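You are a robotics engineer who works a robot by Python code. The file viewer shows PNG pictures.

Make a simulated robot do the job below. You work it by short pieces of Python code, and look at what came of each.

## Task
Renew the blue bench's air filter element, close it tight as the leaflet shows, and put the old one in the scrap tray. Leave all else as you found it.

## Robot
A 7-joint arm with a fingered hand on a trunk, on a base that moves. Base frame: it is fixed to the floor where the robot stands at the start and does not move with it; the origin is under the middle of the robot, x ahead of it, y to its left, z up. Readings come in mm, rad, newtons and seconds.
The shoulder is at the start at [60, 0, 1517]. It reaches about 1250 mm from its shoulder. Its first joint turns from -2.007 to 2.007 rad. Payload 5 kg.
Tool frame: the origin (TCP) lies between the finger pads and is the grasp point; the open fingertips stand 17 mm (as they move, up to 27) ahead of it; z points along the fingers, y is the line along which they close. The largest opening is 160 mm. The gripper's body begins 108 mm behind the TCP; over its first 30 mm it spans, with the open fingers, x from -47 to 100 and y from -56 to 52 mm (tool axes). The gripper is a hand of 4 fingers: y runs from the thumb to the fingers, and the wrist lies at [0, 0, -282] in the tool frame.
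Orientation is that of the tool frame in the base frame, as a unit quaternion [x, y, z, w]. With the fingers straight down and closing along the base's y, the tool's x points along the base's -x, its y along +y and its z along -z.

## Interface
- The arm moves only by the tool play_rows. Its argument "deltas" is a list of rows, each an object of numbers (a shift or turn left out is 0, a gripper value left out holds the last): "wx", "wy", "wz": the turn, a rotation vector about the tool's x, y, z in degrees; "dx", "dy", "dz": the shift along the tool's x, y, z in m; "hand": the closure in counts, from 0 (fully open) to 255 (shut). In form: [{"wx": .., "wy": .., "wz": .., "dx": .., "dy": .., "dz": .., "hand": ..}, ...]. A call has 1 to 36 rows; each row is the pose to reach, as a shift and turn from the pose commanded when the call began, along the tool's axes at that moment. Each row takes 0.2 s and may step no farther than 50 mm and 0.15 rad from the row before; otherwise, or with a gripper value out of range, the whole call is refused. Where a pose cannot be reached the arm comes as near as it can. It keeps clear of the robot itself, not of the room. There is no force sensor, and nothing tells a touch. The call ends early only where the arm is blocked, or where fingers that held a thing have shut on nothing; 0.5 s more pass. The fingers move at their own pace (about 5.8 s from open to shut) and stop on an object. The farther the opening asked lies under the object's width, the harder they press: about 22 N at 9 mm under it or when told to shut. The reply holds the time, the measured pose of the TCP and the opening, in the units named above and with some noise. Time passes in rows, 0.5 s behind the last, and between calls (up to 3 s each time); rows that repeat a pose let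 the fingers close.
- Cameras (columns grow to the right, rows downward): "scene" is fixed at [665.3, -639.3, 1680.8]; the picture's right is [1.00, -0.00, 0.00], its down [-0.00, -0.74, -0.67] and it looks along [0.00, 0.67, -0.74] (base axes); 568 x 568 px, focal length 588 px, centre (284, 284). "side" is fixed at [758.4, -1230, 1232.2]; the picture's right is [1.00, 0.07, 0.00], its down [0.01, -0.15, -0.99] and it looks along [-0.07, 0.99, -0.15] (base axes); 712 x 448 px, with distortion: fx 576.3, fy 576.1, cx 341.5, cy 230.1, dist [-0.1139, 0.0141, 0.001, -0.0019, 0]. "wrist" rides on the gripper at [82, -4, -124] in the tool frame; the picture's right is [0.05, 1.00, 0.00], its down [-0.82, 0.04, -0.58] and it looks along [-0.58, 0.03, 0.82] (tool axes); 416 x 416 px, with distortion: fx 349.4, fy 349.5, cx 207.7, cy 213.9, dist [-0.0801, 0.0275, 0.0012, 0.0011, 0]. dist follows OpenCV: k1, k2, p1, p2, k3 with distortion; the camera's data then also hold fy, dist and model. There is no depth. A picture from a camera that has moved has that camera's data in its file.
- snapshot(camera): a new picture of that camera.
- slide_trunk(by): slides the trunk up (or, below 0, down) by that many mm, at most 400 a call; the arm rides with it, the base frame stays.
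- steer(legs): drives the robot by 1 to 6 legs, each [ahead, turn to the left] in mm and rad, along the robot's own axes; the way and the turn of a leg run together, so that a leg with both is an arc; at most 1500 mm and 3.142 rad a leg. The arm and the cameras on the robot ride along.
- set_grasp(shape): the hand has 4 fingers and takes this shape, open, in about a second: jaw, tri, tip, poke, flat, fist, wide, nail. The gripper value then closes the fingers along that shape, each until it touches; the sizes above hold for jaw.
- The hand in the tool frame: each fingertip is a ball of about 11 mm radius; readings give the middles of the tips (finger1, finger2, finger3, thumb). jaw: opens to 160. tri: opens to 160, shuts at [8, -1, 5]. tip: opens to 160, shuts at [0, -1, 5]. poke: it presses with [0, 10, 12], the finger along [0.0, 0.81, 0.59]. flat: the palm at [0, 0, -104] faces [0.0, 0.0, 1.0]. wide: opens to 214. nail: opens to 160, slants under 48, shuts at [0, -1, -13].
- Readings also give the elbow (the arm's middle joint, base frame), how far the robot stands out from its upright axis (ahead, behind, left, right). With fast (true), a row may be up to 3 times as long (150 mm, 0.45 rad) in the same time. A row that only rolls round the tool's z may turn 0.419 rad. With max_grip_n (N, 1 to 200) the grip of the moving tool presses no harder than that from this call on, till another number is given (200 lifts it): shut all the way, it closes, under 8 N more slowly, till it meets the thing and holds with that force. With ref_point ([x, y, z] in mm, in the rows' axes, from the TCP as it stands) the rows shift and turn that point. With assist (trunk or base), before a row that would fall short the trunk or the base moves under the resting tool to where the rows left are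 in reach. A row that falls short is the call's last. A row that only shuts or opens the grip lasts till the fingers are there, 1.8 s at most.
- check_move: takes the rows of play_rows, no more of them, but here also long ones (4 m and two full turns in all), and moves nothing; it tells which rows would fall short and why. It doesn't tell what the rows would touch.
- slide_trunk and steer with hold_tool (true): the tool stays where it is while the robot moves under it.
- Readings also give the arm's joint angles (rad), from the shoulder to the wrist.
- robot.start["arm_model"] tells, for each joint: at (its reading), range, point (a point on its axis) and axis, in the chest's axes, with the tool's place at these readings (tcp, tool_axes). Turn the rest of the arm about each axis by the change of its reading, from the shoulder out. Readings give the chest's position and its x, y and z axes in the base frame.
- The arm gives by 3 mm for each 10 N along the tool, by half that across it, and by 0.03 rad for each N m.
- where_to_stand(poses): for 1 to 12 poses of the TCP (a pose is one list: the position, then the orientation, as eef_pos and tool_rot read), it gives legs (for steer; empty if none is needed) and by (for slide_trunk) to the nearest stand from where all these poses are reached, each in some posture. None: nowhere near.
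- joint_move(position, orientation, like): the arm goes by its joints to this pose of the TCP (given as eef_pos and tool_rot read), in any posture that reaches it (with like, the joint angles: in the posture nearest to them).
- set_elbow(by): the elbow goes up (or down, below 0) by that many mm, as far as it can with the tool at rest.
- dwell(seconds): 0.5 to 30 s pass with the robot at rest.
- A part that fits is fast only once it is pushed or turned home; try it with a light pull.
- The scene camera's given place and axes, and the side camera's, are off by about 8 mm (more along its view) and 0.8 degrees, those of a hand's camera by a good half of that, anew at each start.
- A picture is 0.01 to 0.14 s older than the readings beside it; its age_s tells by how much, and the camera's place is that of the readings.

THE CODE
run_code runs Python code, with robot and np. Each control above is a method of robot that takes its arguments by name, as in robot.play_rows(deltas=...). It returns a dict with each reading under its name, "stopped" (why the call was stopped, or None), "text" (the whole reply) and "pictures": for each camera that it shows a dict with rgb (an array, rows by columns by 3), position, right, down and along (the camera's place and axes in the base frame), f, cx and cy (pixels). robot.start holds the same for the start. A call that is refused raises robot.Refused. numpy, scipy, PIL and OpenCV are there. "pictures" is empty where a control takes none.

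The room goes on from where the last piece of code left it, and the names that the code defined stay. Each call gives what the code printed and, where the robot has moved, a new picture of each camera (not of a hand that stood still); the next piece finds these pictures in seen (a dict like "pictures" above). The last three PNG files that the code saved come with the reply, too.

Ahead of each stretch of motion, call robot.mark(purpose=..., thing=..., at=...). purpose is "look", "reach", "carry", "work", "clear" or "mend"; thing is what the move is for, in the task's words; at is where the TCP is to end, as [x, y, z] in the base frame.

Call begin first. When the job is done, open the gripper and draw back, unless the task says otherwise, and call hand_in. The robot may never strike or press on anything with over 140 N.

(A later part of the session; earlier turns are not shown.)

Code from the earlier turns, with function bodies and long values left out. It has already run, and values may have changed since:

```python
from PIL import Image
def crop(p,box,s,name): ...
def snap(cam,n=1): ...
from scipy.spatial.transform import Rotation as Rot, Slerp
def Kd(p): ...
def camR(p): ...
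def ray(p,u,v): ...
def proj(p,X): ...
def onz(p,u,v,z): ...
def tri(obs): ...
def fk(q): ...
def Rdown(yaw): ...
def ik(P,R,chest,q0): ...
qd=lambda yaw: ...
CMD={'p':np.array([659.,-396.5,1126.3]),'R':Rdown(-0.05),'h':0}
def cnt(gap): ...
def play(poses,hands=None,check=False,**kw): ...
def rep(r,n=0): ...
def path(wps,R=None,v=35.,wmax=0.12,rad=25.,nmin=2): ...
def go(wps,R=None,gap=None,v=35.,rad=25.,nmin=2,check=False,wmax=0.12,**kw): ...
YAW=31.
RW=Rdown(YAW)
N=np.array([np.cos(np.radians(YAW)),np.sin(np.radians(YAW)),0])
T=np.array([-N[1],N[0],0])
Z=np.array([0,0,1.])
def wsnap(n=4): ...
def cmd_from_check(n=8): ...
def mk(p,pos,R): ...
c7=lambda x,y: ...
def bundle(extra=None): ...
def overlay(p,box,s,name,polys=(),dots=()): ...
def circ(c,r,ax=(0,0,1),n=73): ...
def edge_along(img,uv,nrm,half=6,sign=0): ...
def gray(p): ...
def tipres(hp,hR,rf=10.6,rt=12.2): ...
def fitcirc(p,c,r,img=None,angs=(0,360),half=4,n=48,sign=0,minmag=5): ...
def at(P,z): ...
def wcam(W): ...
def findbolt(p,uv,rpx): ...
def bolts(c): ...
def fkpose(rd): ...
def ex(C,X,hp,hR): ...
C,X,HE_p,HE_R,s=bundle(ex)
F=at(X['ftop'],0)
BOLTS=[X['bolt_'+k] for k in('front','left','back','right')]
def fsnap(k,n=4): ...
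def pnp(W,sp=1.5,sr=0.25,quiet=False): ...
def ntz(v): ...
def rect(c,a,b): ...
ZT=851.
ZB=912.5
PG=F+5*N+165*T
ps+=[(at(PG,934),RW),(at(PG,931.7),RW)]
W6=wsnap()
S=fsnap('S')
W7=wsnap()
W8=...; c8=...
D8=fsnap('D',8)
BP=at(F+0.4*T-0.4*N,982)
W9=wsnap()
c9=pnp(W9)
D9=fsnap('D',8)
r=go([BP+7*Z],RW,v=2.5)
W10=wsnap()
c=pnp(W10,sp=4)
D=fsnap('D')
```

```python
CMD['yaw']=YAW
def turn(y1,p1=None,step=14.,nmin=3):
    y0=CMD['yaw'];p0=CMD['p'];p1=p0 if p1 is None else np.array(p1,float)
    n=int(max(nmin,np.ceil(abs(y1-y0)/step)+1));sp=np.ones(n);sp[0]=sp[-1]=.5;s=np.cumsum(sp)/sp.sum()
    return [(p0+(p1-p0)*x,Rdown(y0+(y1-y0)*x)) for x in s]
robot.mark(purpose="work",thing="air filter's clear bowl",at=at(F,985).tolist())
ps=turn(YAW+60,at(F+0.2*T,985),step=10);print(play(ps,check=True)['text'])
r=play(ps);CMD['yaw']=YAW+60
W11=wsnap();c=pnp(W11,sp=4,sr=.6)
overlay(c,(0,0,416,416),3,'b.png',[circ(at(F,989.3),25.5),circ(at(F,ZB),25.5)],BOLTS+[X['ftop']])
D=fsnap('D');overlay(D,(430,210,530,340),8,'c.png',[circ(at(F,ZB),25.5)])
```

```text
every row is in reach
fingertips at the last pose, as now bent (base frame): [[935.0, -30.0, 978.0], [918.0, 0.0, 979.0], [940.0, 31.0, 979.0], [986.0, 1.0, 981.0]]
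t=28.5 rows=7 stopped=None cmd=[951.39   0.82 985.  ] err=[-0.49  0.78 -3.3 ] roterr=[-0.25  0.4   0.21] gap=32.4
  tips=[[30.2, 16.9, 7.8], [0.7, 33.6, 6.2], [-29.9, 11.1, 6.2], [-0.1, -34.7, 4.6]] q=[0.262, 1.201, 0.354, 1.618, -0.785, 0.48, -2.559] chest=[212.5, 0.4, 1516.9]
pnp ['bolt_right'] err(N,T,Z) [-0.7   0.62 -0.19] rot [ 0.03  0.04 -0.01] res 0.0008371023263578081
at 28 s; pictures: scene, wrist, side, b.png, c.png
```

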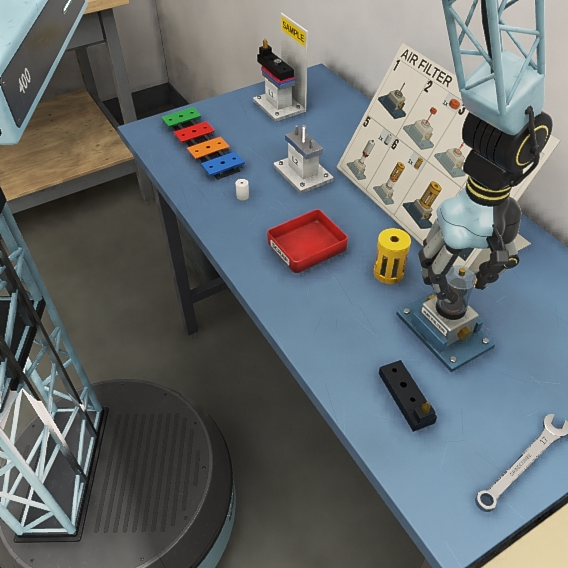

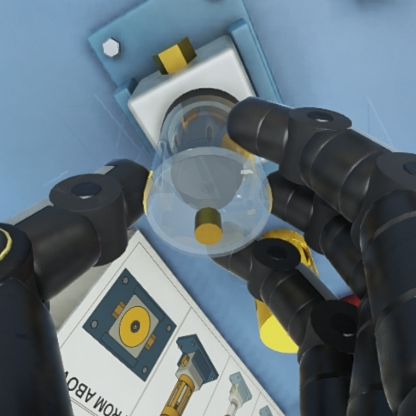

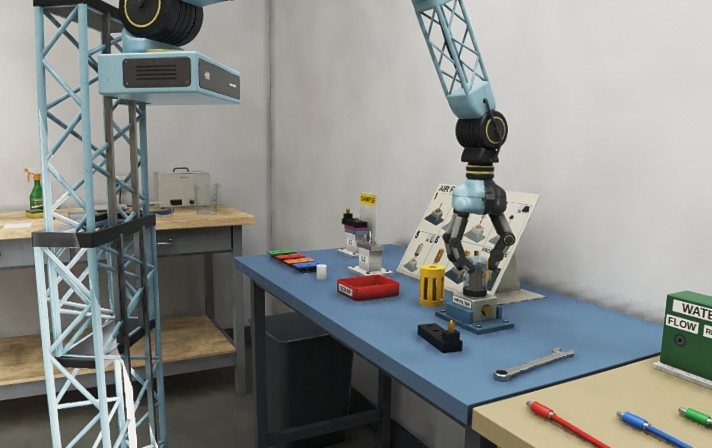

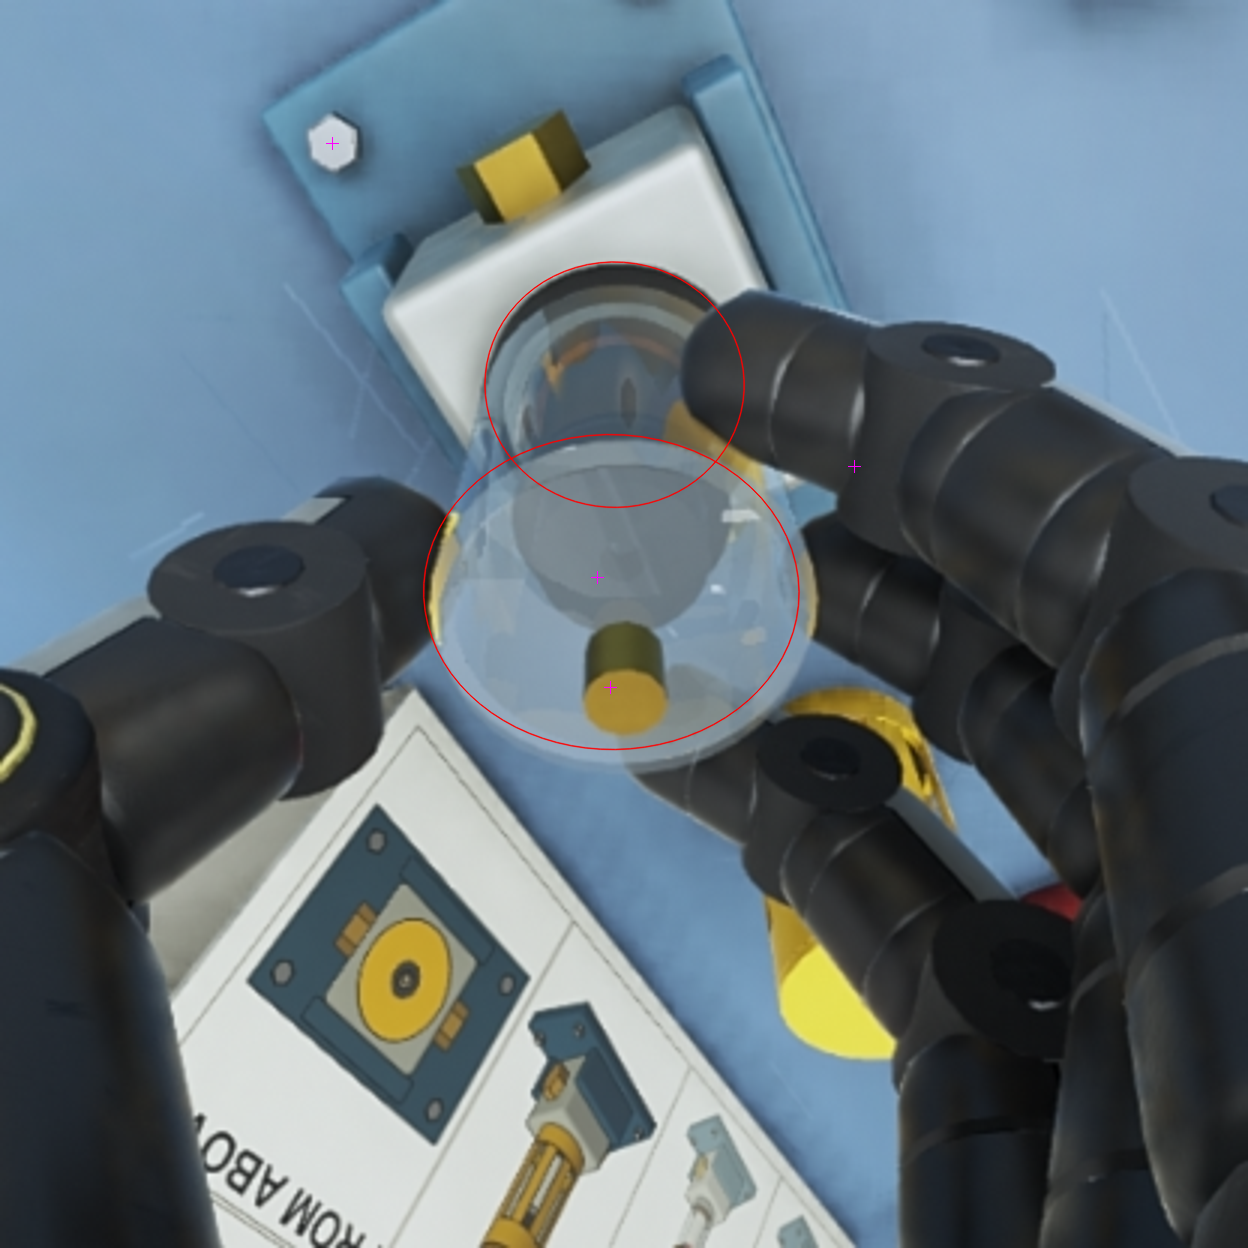

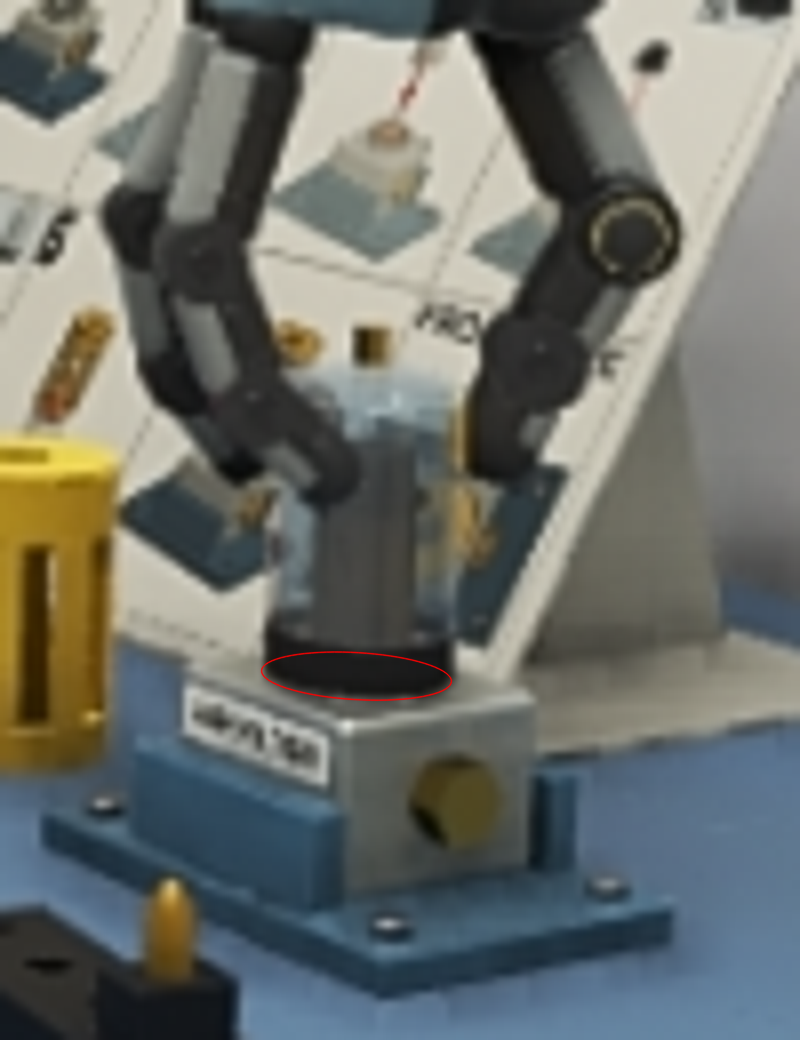

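```python
D11=fsnap('D',8);S11=fsnap('S',8)
def tile(ps,box,s,name):
    ims=[Image.fromarray(p['rgb']).crop(box).resize(((box[2]-box[0])*s,(box[3]-box[1])*s),Image.BICUBIC) for p in ps]
    Image.fromarray(np.hstack([np.array(i) for i in ims])).save(name)
tile([D8,D9,D11],(458,244,492,302),14,'a.png')
for Dk in (D8,D9,D11):
    print(Dk['rgb'][247:259,475:478,2].mean(1)); print('   ',Dk['rgb'][287:301,470:480].mean((1,2)))
tile([W9,W10,W11],(140,80,280,265),4,'b.png')
crop(W11,(150,320,300,416),8,'c.png')
```

```text
[192.   185.67 182.67 159.    63.67  31.67  31.67  34.33  62.   116.67 131.33 127.  ]
    [ 66.13  66.    66.1   65.3   42.07  28.4   28.33  27.77  25.37  27.43  76.17  93.77 124.23 165.3 ]
[41.33 49.   32.33 14.33 38.   39.   35.   34.67 44.   72.33 97.33 99.33]
    [ 66.13  65.7   66.    65.37  42.6   27.8   27.97  27.6   25.17  27.57  76.    92.87 122.87 164.77]
[186.33 186.   186.   147.67  39.67  25.    27.67  31.33  78.67 149.67 153.33 161.  ]
    [ 65.13  64.87  65.33  61.43  35.2   27.87  27.73  27.27  24.5   30.1   80.13  89.8  117.17 159.3 ]
at 28 s; pictures: a.png, b.png, c.png
```

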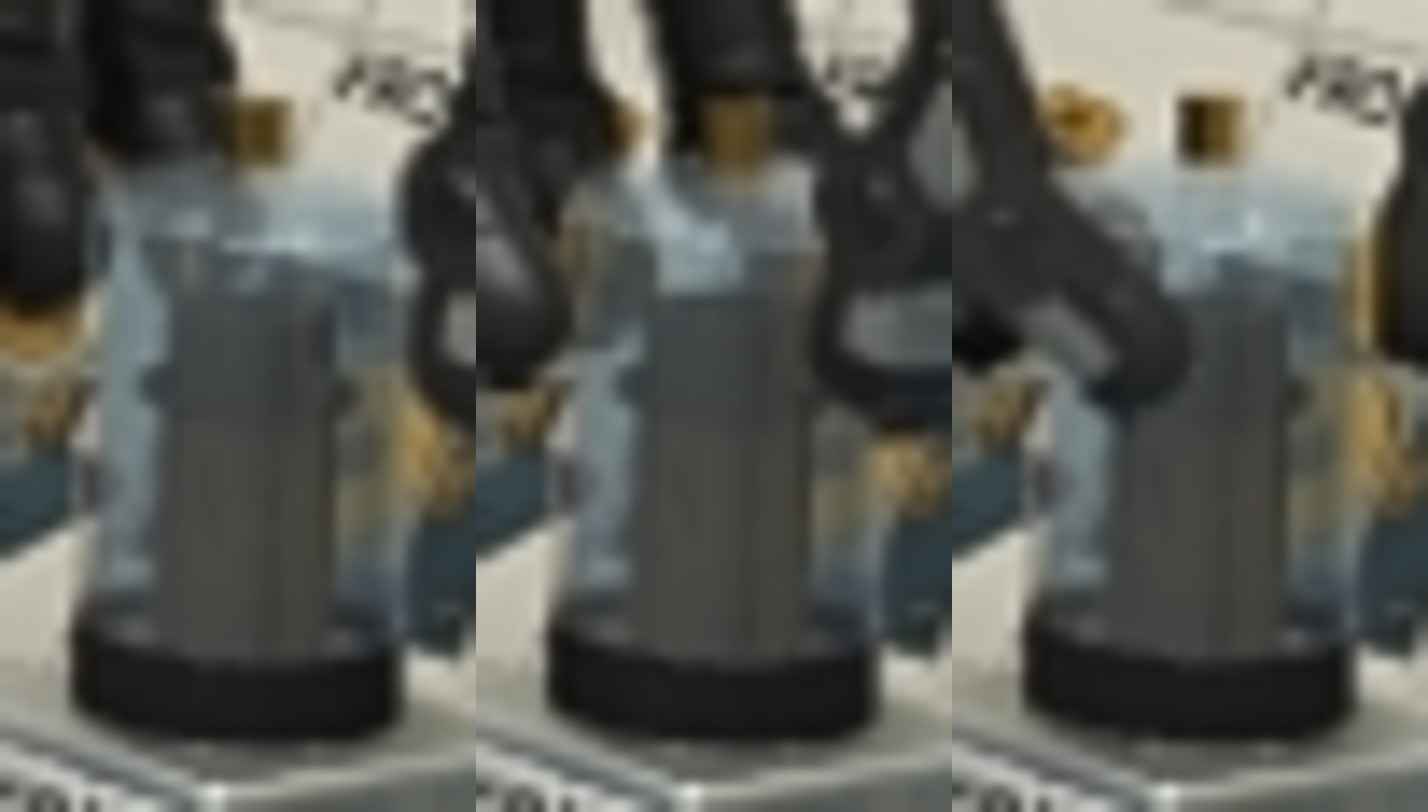

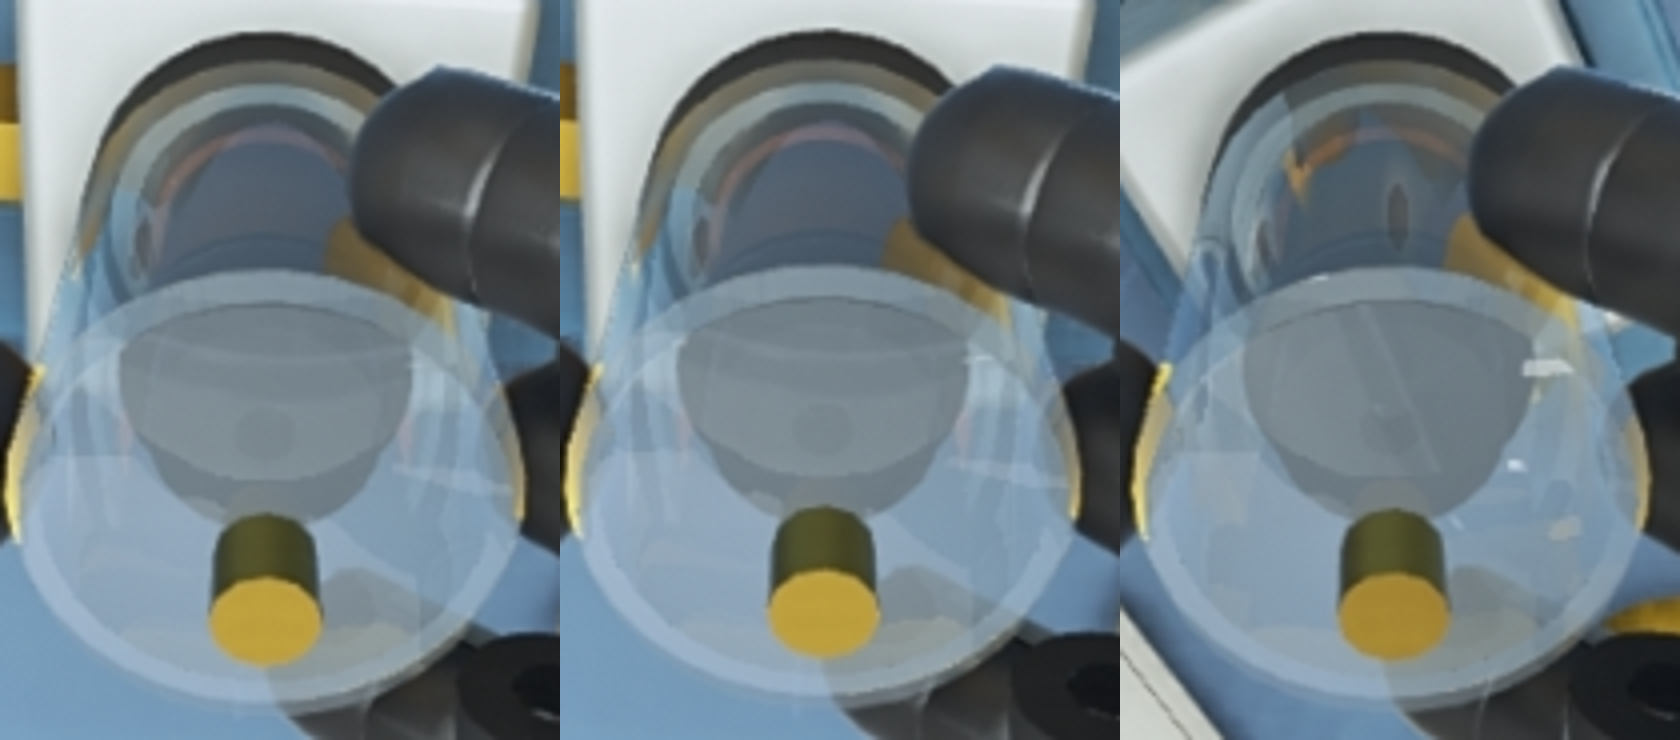

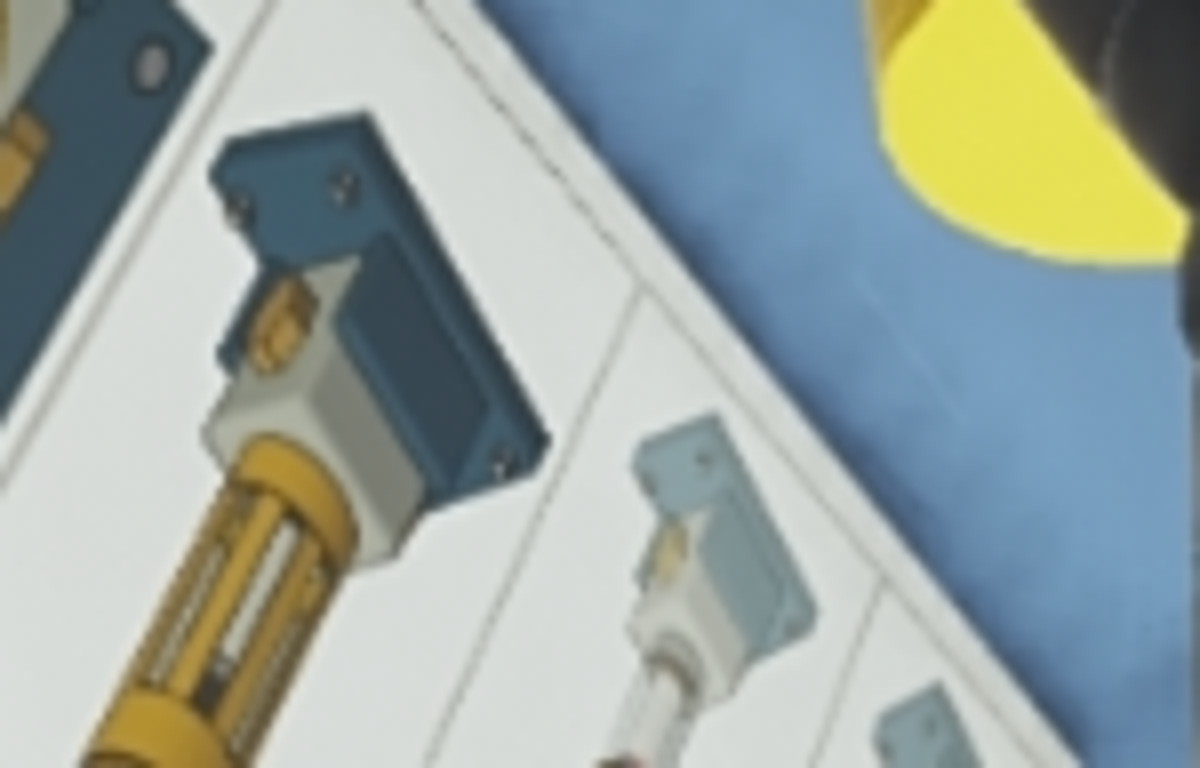

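```python
for y in (121,135,150):
    print(y,play(turn(y,step=10),check=True)['text'][:300])
for y in (-150,-180,-210,-240):
    print(y,play(turn(y,step=20),check=True)['text'][:400])
```

```text
121 every row is in reach
fingertips at the last pose, as now bent (base frame): [[952.0, -34.0, 978.0], [922.0, -17.0, 979.0], [926.0, 21.0, 979.0], [981.0, 19.0, 981.0]]
135 every row is in reach
fingertips at the last pose, as now bent (base frame): [[961.0, -32.0, 978.0], [927.0, -23.0, 979.0], [922.0, 14.0, 979.0], [976.0, 25.0, 981.0]]
150 would fall short: row 6, 7 (row 6: joint 7 at its end (1 is at the shoulder); short by 0.0 mm and 0.157 rad; another posture of the arm reaches the last pose; with assist the robot looks for a place from which the rows are in reach)
fingertips at the last pose, as now bent (base frame): [[969.0, -29
-150 would fall short: row 11, 12, 13, 14 (row 11: joint 7 at its end (1 is at the shoulder); short by 1.0 mm and 2.112 rad; another posture of the arm reaches the last pose; with assist the robot looks for a place from which the rows are in reach)
fingertips at the last pose, as now bent (base frame): [[986.0, 1.0, 978.0], [968.0, -29.0, 979.0], [931.0, -24.0, 979.0], [934.0, 31.0, 981.0]]
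-180 would fall short: row 10, 11, 12, 13, 14, 15 (row 10: joint 7 at its end (1 is at the shoulder); short by 0.0 mm and 2.304 rad; another posture of the arm reaches the last pose; with assist the robot looks for a place from which the rows are in reach)
fingertips at the last pose, as now bent (base frame): [[981.0, -16.0, 978.0], [951.0, -33.0, 979.0], [921.0, -10.0, 979.0], [951.0, 36.0, 981.0]]
-210 would fall short: row 11, 12, 13, 14, 15, 16, 17 (row 11: joint 7 at its end (1 is at the shoulder); short by 0.0 mm and 2.059 rad; another posture of the arm reaches the last pose; with assist the robot looks for a place from which the rows are in reach)
fingertips at the last pose, as now bent (base frame): [[969.0, -29.0, 978.0], [934.0, -29.0, 979.0], [920.0, 6.0, 979.0], [969.0, 31.0, 981.0]]
-240 would fall short: row 10, 11, 12, 13, 14, 15, 16, 17 (row 10: joint 7 at its end (1 is at the shoulder); short by 1.0 mm and 2.269 rad; another posture of the arm reaches the last pose; with assist the robot looks for a place from which the rows are in reach)
fingertips at the last pose, as now bent (base frame): [[952.0, -34.0, 978.0], [922.0, -16.0, 979.0], [927.0, 21.0, 979.0], [982.0, 18.0, 98
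at 28 s; pictures: scene, wrist, side
```

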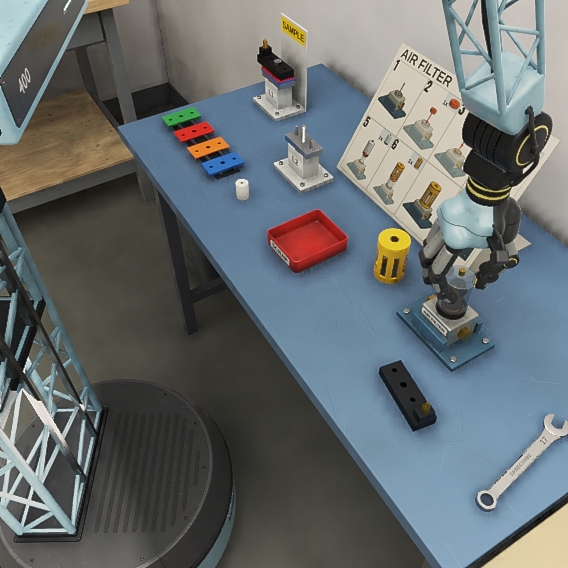

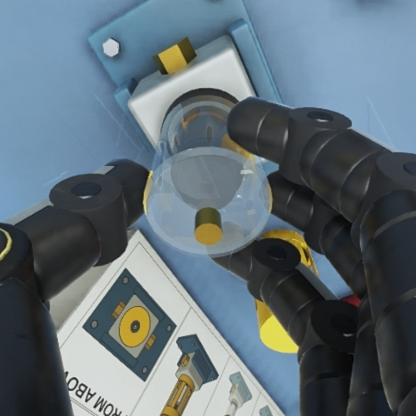

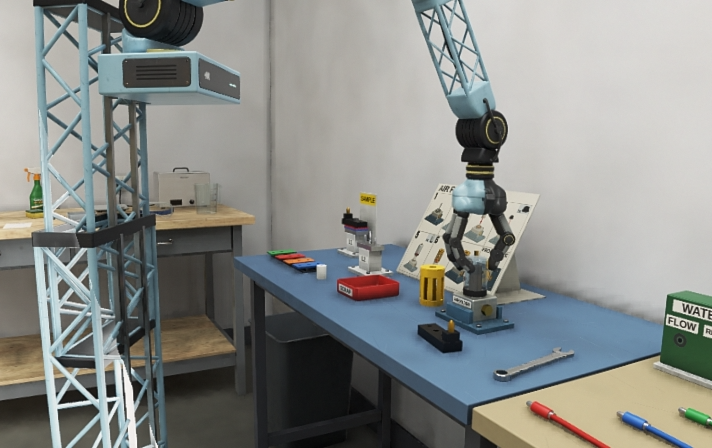

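```python
def play(poses,hands=None,check=False,**kw):
    p0,R0=CMD['p'],CMD['R'];rows=[];wp=np.zeros(3)
    for i,(p,R) in enumerate(poses):
        d=R0.T@(np.array(p)-p0)/1000; w=Rot.from_matrix(R0.T@R).as_rotvec(degrees=True)
        a=np.linalg.norm(w)
        if a>1e-6:
            w2=w/a*(a-360)
            if np.linalg.norm(w2-wp)<np.linalg.norm(w-wp): w=w2
        wp=w
        row=dict(dx=float(d[0]),dy=float(d[1]),dz=float(d[2]),wx=float(w[0]),wy=float(w[1]),wz=float(w[2]))
        row={k:(0. if abs(v)<1e-9 else v) for k,v in row.items()}
        if hands is not None and hands[i] is not None: row['hand']=int(round(hands[i]))
        rows.append(row)
    if check: return robot.check_move(deltas=rows)
    r=robot.play_rows(deltas=rows,**kw)
    CMD['p'],CMD['R']=np.array(poses[-1][0],float),poses[-1][1]; CMD['yaw']-=wp[2]
    if hands is not None and hands[-1] is not None: CMD['h']=hands[-1]
    rep(r,len(rows)); return r
robot.mark(purpose="work",thing="air filter's clear bowl",at=at(F,985.3).tolist())
r=play(turn(121,at(F,985.3),step=12));print(CMD['yaw'])
for y in (-150,-180,-210,-240):
    print(y,play(turn(y,step=20),check=True)['text'][:160])
W12=wsnap();D12=fsnap('D',8)
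for Dk in (D8,D11,D12):
    print(Dk['rgb'][247:259,475:478,2].mean(1)); print('   ',Dk['rgb'][287:301,470:480].mean((1,2)))
crop(W12,(0,0,416,416),3,'a.png')
```

```text
t=29.6 rows=4 stopped=None cmd=[951.49   0.64 985.3 ] err=[-2.59  0.46 -3.  ] roterr=[-0.29  0.43  0.02] gap=32.4
  tips=[[30.2, 16.9, 7.8], [0.2, 34.3, 6.7], [-29.4, 12.5, 6.3], [-0.5, -34.1, 4.3]] q=[0.37, 1.244, 0.506, 1.623, -1.026, 0.572, -2.923] chest=[213.0, 0.1, 1517.1]
121.0
-150 every row is in reach
fingertips at the last pose, as now bent (base frame): [[986.0, 1.0, 979.0], [968.0, -29.0, 979.0], [931.0, -25.0, 980.0], [934.0, 30.0, 9
-180 every row is in reach
fingertips at the last pose, as now bent (base frame): [[981.0, -16.0, 979.0], [951.0, -33.0, 979.0], [921.0, -11.0, 980.0], [951.0, 35.0,
-210 every row is in reach
fingertips at the last pose, as now bent (base frame): [[969.0, -29.0, 979.0], [934.0, -29.0, 979.0], [919.0, 5.0, 980.0], [968.0, 30.0, 9
-240 every row is in reach
fingertips at the last pose, as now bent (base frame): [[952.0, -34.0, 979.0], [922.0, -16.0, 979.0], [926.0, 21.0, 980.0], [981.0, 18.0, 
[192.   185.67 182.67 159.    63.67  31.67  31.67  34.33  62.   116.67 131.33 127.  ]
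    [ 66.13  66.    66.1   65.3   42.07  28.4   28.33  27.77  25.37  27.43  76.17  93.77 124.23 165.3 ]
[186.33 186.   186.   147.67  39.67  25.    27.67  31.33  78.67 149.67 153.33 161.  ]
    [ 65.13  64.87  65.33  61.43  35.2   27.87  27.73  27.27  24.5   30.1   80.13  89.8  117.17 159.3 ]
[192.   192.   193.33 142.67  28.67  29.    37.    38.67  67.33 105.67  95.67  63.  ]
    [ 64.17  64.23  64.63  58.6   31.5   27.2   27.13  26.73  24.07  31.73  79.23  81.9  111.27 159.4 ]
at 30 s; pictures: scene, wrist, side, a.png
```

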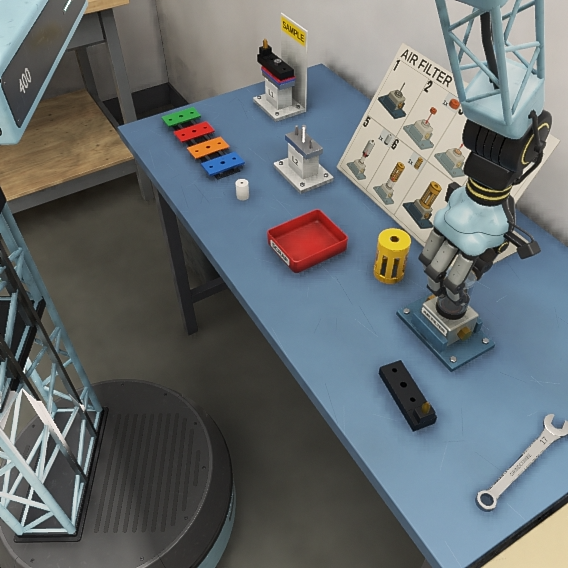

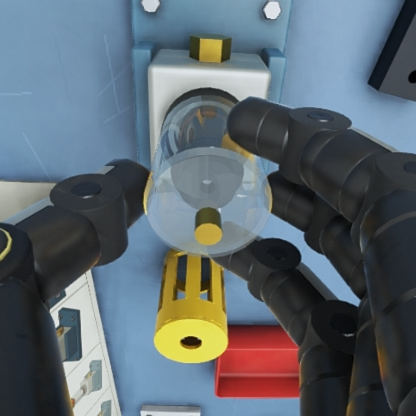

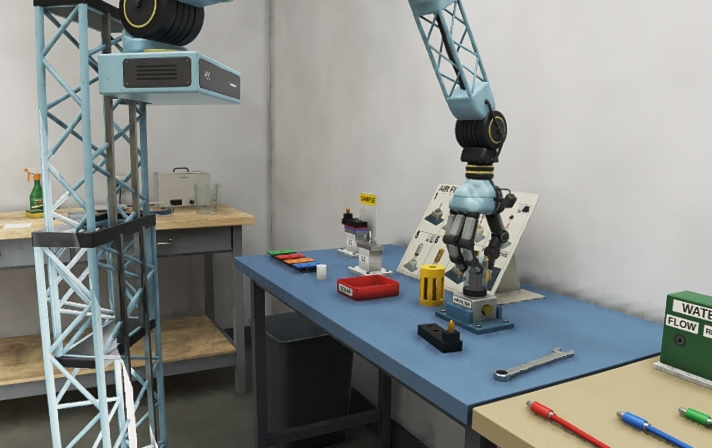

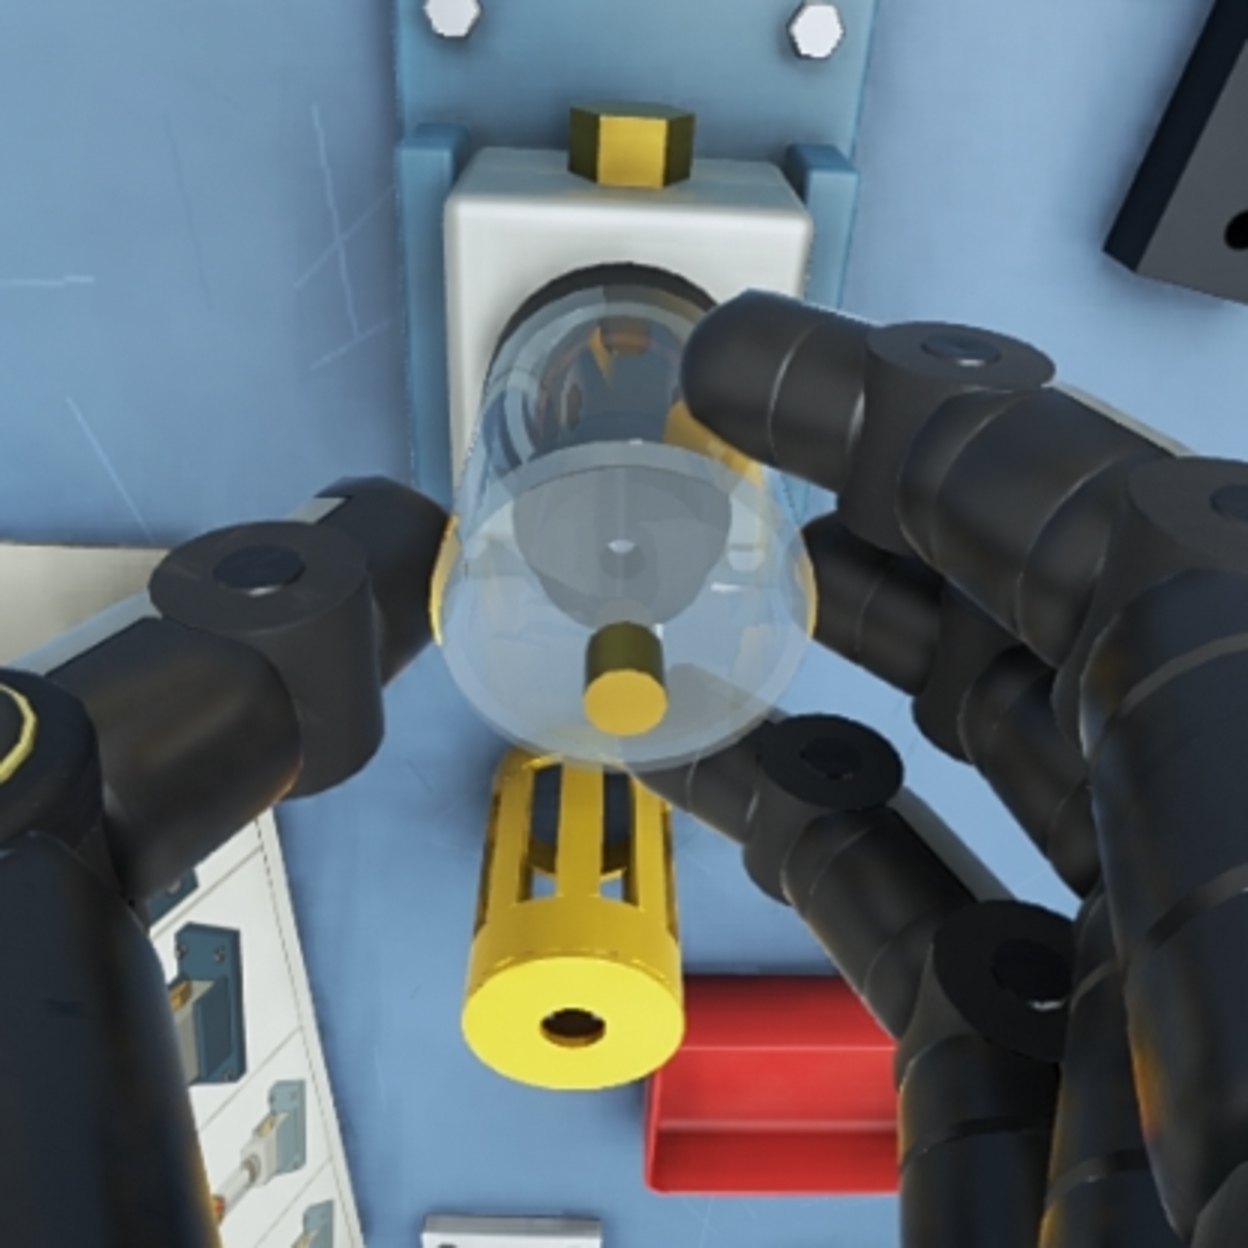

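```python
robot.mark(purpose="work",thing="air filter's clear bowl",at=at(F,982.5).tolist())
P=at(F,982.5)
r=play([(P,CMD['R']),(P,CMD['R'])],[255,cnt(66)])
W13=wsnap()
assert r['finger_gap']>60
r=play(turn(-209,P,step=22))
W14=wsnap();c=pnp(W14)
overlay(c,(0,0,416,416),3,'b.png',[circ(at(F,990),25.5),circ(at(F,ZB+.7),25.5)],BOLTS+[X['ftop']+.7*Z])
for W in (W8,W13,W14):
    c=wcam(W);cc,rr,e,_=fitcirc(c,at(F,989.3 if W is W8 else 990),25.5,minmag=2);print(W['cR'].T@(cc-W['cp']),ntz(cc-F),rr,e)
```

```text
t=31.8 rows=2 stopped=None cmd=[951.49   0.64 982.5 ] err=[-1.99 -0.44 -1.2 ] roterr=[ 0.1  -0.06 -0.08] gap=66.7
  tips=[[30.5, 43.9, 6.4], [0.2, 43.4, 6.1], [-29.7, 43.6, 7.0], [0.7, -46.1, 4.3]] q=[0.375, 1.244, 0.506, 1.627, -1.03, 0.56, -2.925] chest=[212.6, 0.3, 1517.1]
t=35.4 rows=16 stopped=None cmd=[951.49   0.64 982.5 ] err=[ 0.01  0.76 -0.8 ] roterr=[-0.03 -0.11 -0.07] gap=66.4
  tips=[[30.5, 43.9, 6.4], [0.2, 43.4, 6.1], [-29.7, 43.6, 7.0], [0.7, -46.1, 4.3]] q=[-0.365, 1.244, -0.504, 1.623, 1.03, 0.564, 1.323] chest=[211.7, 1.3, 1516.9]
pnp ['bolt_front', 'bolt_back'] err(N,T,Z) [ 1.54 -0.34 -0.91] rot [-0.07 -0.06 -0.19] res 0.02665727732713208
[ 0.45  0.01 -6.3 ] [ -0.45   0.61 989.3 ] 25.766549825516712 0.09765351279215295
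[-0.44  0.91 -7.5 ] [ -0.91   0.44 990.  ] 25.755425754439432 0.08869936846983961
[-0.78  0.44 -7.5 ] [ -0.77   0.45 990.  ] 25.202615070984535 0.6949247813165282
at 35 s; pictures: scene, wrist, side, b.png
```

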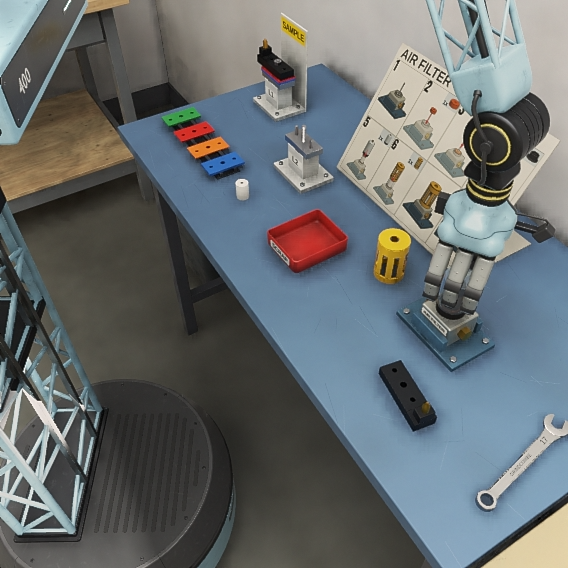

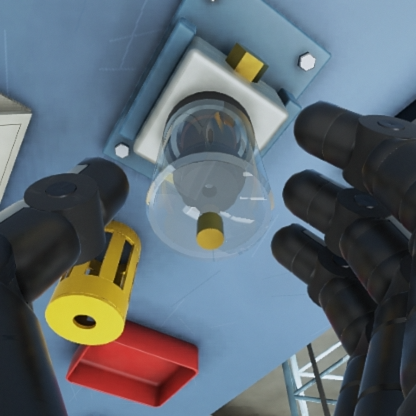

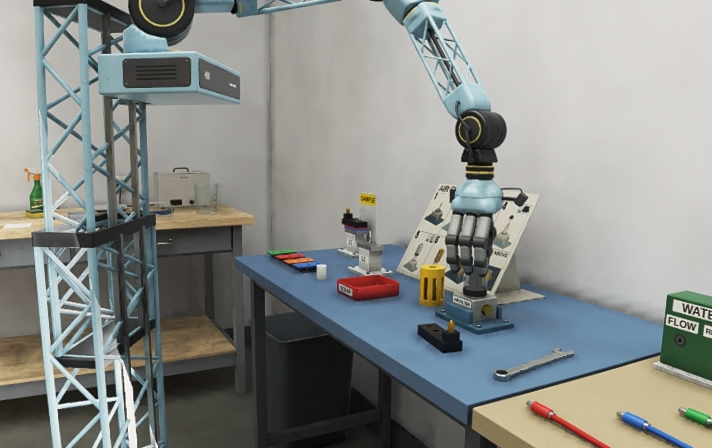

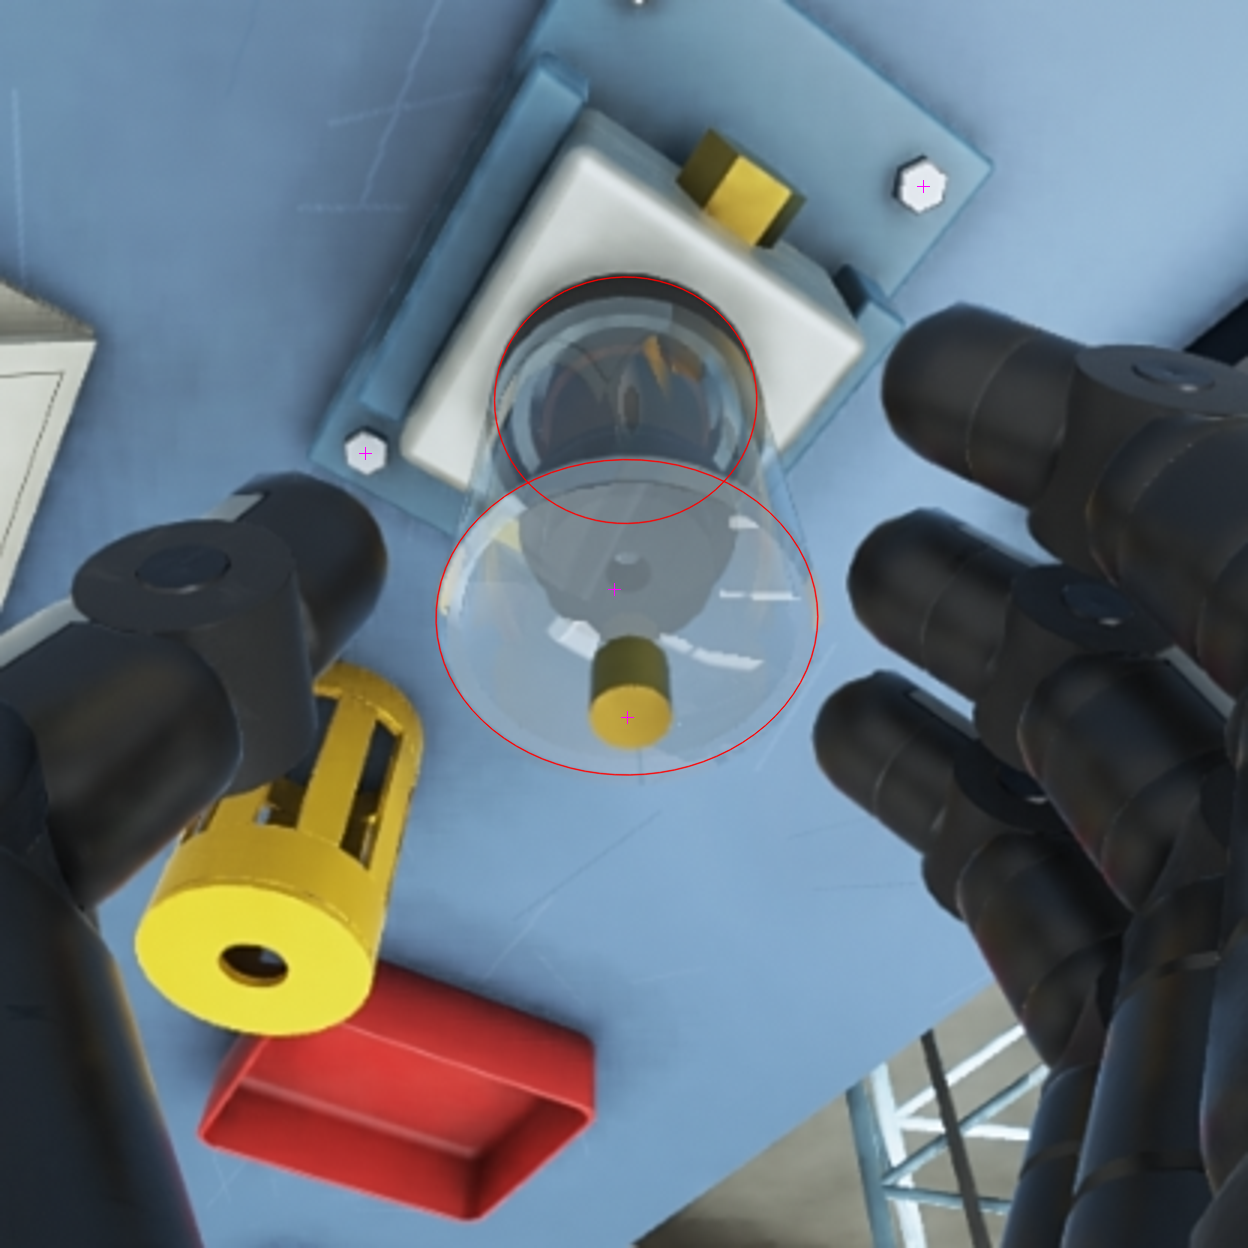

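```python
P=at(F-0.7*N+0.4*T,982.5)
r=play([(P,CMD['R']),(P,CMD['R'])],[cnt(62),255],max_grip_n=22)
W15=wsnap()
r=play(turn(31,at(P,987.3),step=18))
W16=wsnap();c=pnp(W16,sp=4);D16=fsnap('D',8)
overlay(c,(0,0,416,416),3,'b.png',[circ(at(F,992),25.5),circ(at(F,ZB+2.7),25.5)],BOLTS+[X['ftop']+2.7*Z])
tile([D8,D12,D16],(458,244,492,302),14,'a.png')
for Dk in (D8,D12,D16): print('   ',Dk['rgb'][284:301,470:480].mean((1,2)))
```

```text
t=38.7 rows=2 stopped=None cmd=[950.68   0.63 982.5 ] err=[-0.18  0.07 -1.  ] roterr=[0.   0.   0.04] gap=33.1
  tips=[[30.0, 17.3, 6.5], [-0.2, 34.3, 6.2], [-29.9, 13.5, 7.5], [0.7, -34.1, 4.2]] q=[-0.363, 1.243, -0.503, 1.627, 1.028, 0.562, 1.318] chest=[212.0, 1.6, 1517.0]
t=42.1 rows=15 stopped=None cmd=[950.68   0.63 987.3 ] err=[ 0.02 -1.03 -2.8 ] roterr=[-0.08 -0.14  0.1 ] gap=31.9
  tips=[[30.0, 16.2, 5.9], [-0.2, 34.3, 6.2], [-29.9, 13.5, 7.5], [0.7, -34.1, 4.2]] q=[0.175, 1.168, 0.227, 1.628, -0.545, 0.41, -1.688] chest=[213.0, 0.7, 1516.7]
pnp ['bolt_front', 'bolt_left', 'bolt_right'] err(N,T,Z) [ 0.9  -0.43 -3.41] rot [0.01 0.   0.02] res 0.04084195971164206
    [ 68.2   67.63  67.03  66.13  66.    66.1   65.3   42.07  28.4   28.33  27.77  25.37  27.43  76.17  93.77 124.23 165.3 ]
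    [ 65.63  65.37  64.73  64.17  64.23  64.63  58.6   31.5   27.2   27.13  26.73  24.07  31.73  79.23  81.9  111.27 159.4 ]
    [ 66.87  66.1   65.63  65.03  66.03  64.67  31.07  29.63  29.6   28.2   25.13  30.9   75.87 103.13  95.9  126.07 164.8 ]
at 42 s; pictures: scene, wrist, side, b.png, a.png
```

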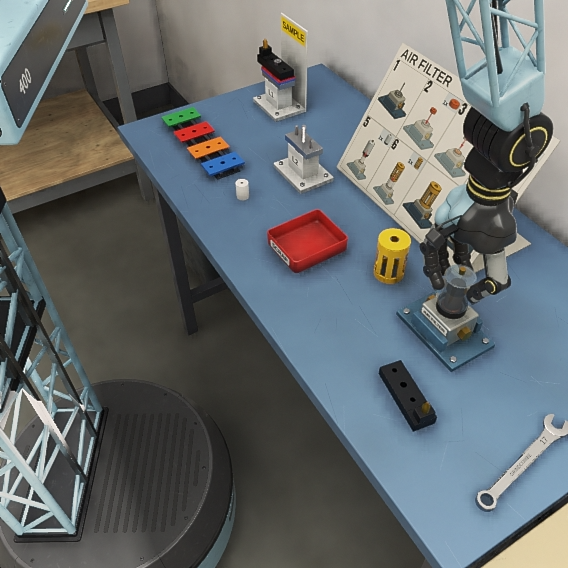

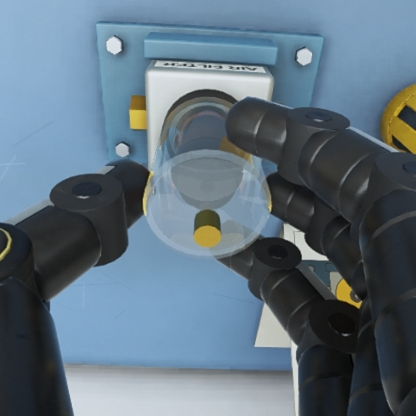

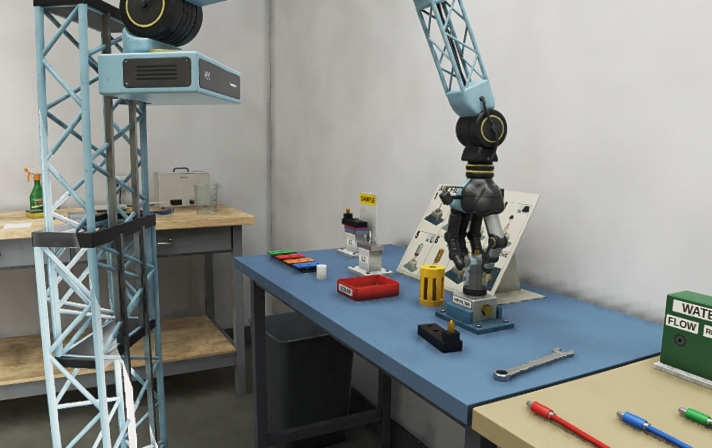

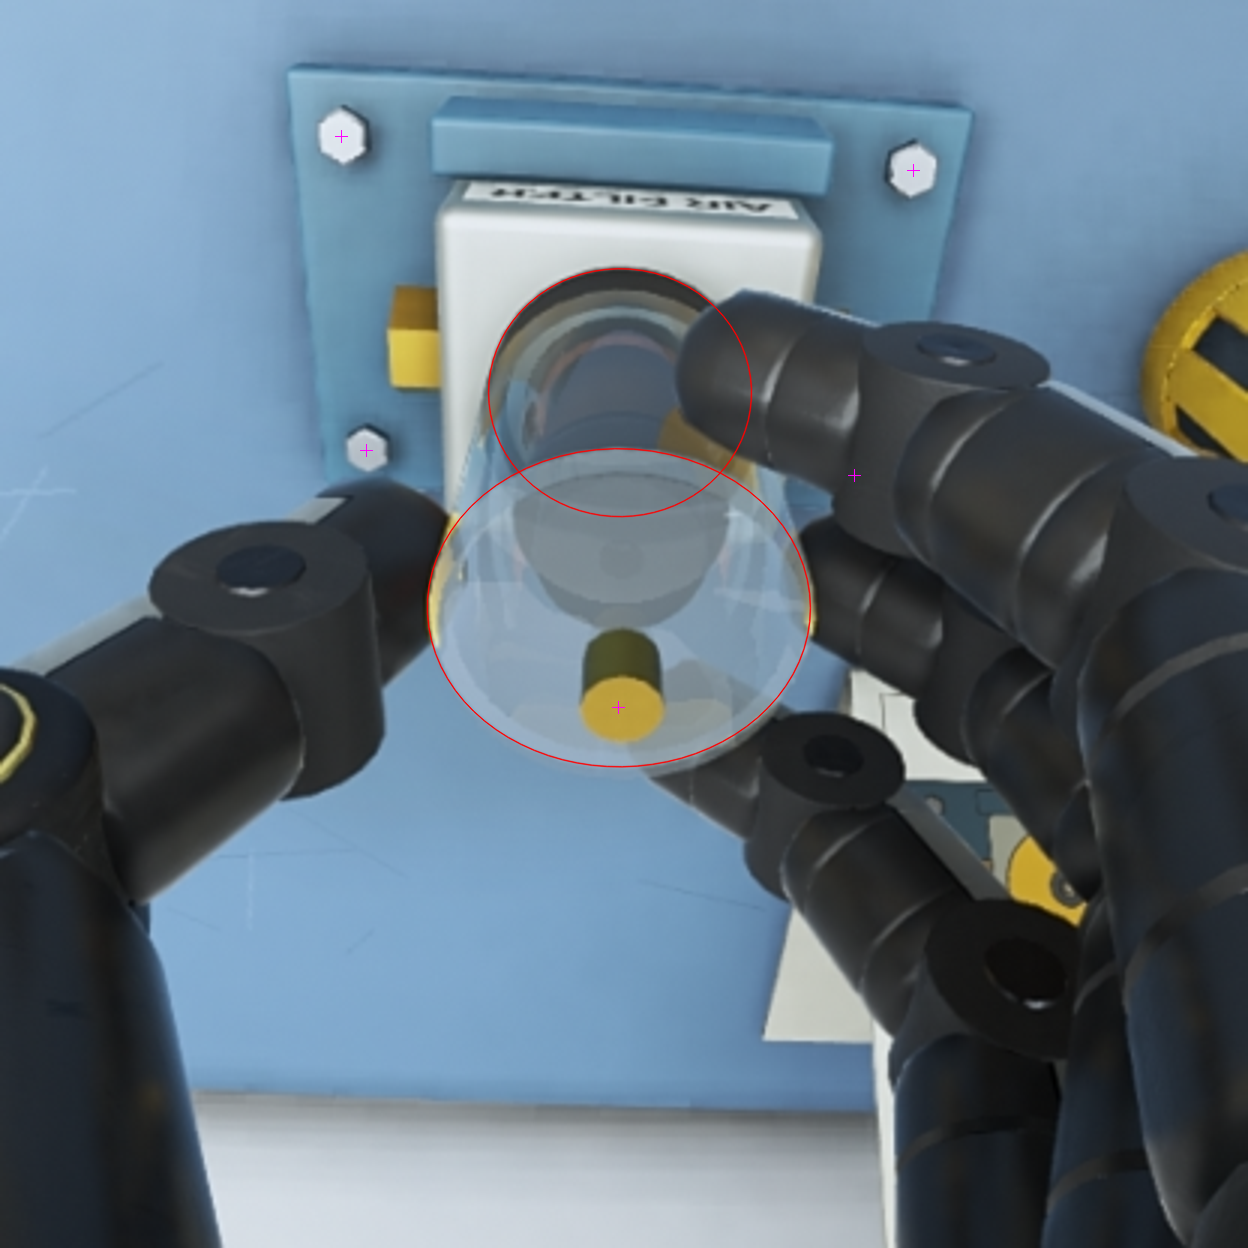

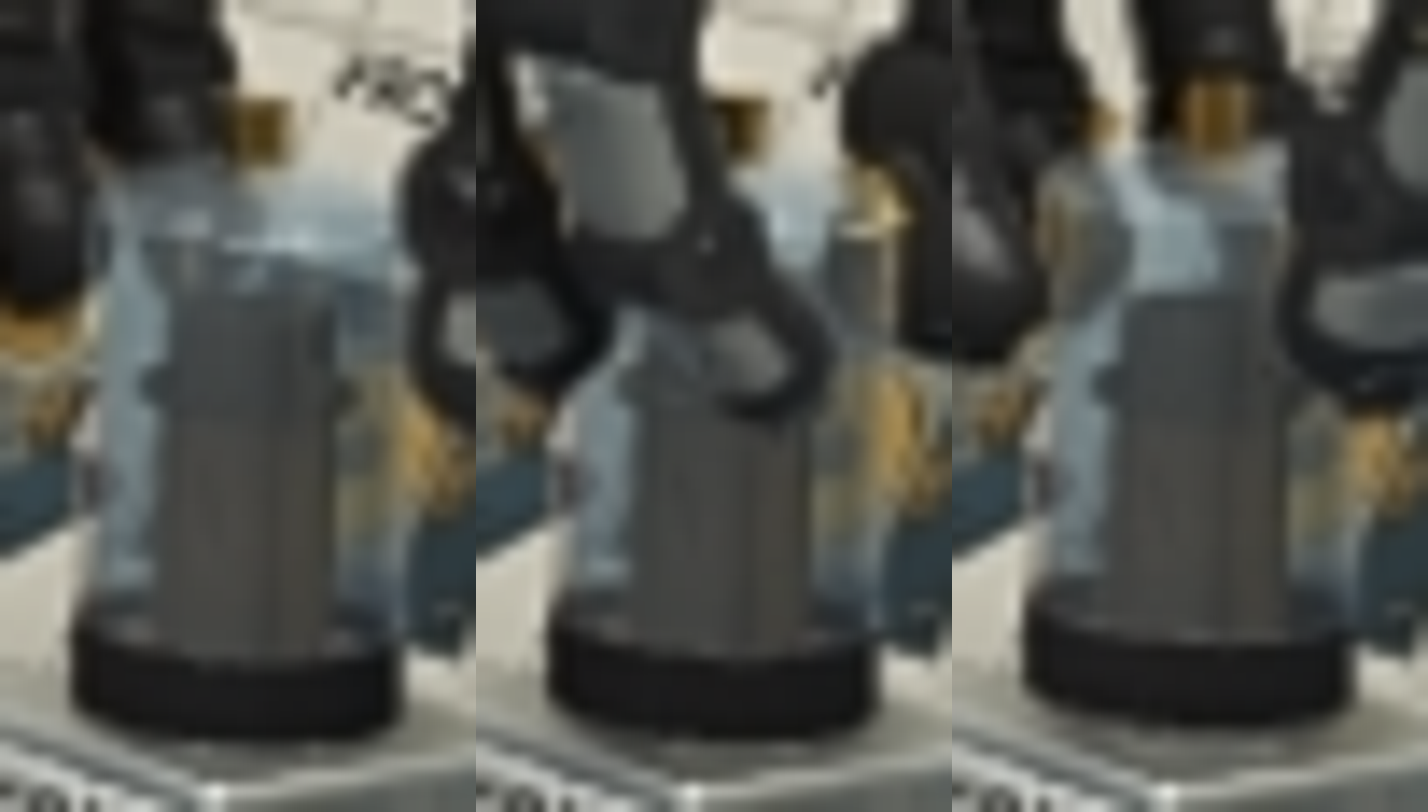

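```python
r=play(turn(121,at(P,988.3),step=18))
W17=wsnap();D17=fsnap('D',8)
tile([D8,D16,D17],(458,244,492,302),14,'a.png')
for Dk in (D8,D16,D17): print('   ',Dk['rgb'][284:301,470:480].mean((1,2)))
```

```text
t=43.7 rows=6 stopped=None cmd=[950.68   0.63 988.3 ] err=[-0.18  0.47 -4.5 ] roterr=[0.21 0.14 0.43] gap=31.6
  tips=[[30.0, 16.2, 5.9], [-0.2, 34.3, 6.2], [-29.9, 13.5, 7.5], [0.7, -34.1, 4.2]] q=[0.387, 1.244, 0.524, 1.63, -1.047, 0.576, -2.923] chest=[212.4, 0.0, 1516.7]
    [ 68.2   67.63  67.03  66.13  66.    66.1   65.3   42.07  28.4   28.33  27.77  25.37  27.43  76.17  93.77 124.23 165.3 ]
    [ 66.87  66.1   65.63  65.03  66.03  64.67  31.07  29.63  29.6   28.2   25.13  30.9   75.87 103.13  95.9  126.07 164.8 ]
    [ 64.73  64.2   63.77  64.03  64.57  50.57  28.5   28.3   28.13  25.87  23.1   42.63  76.17  91.9   84.4  113.8  159.33]
at 44 s; pictures: scene, wrist, side, a.png
```

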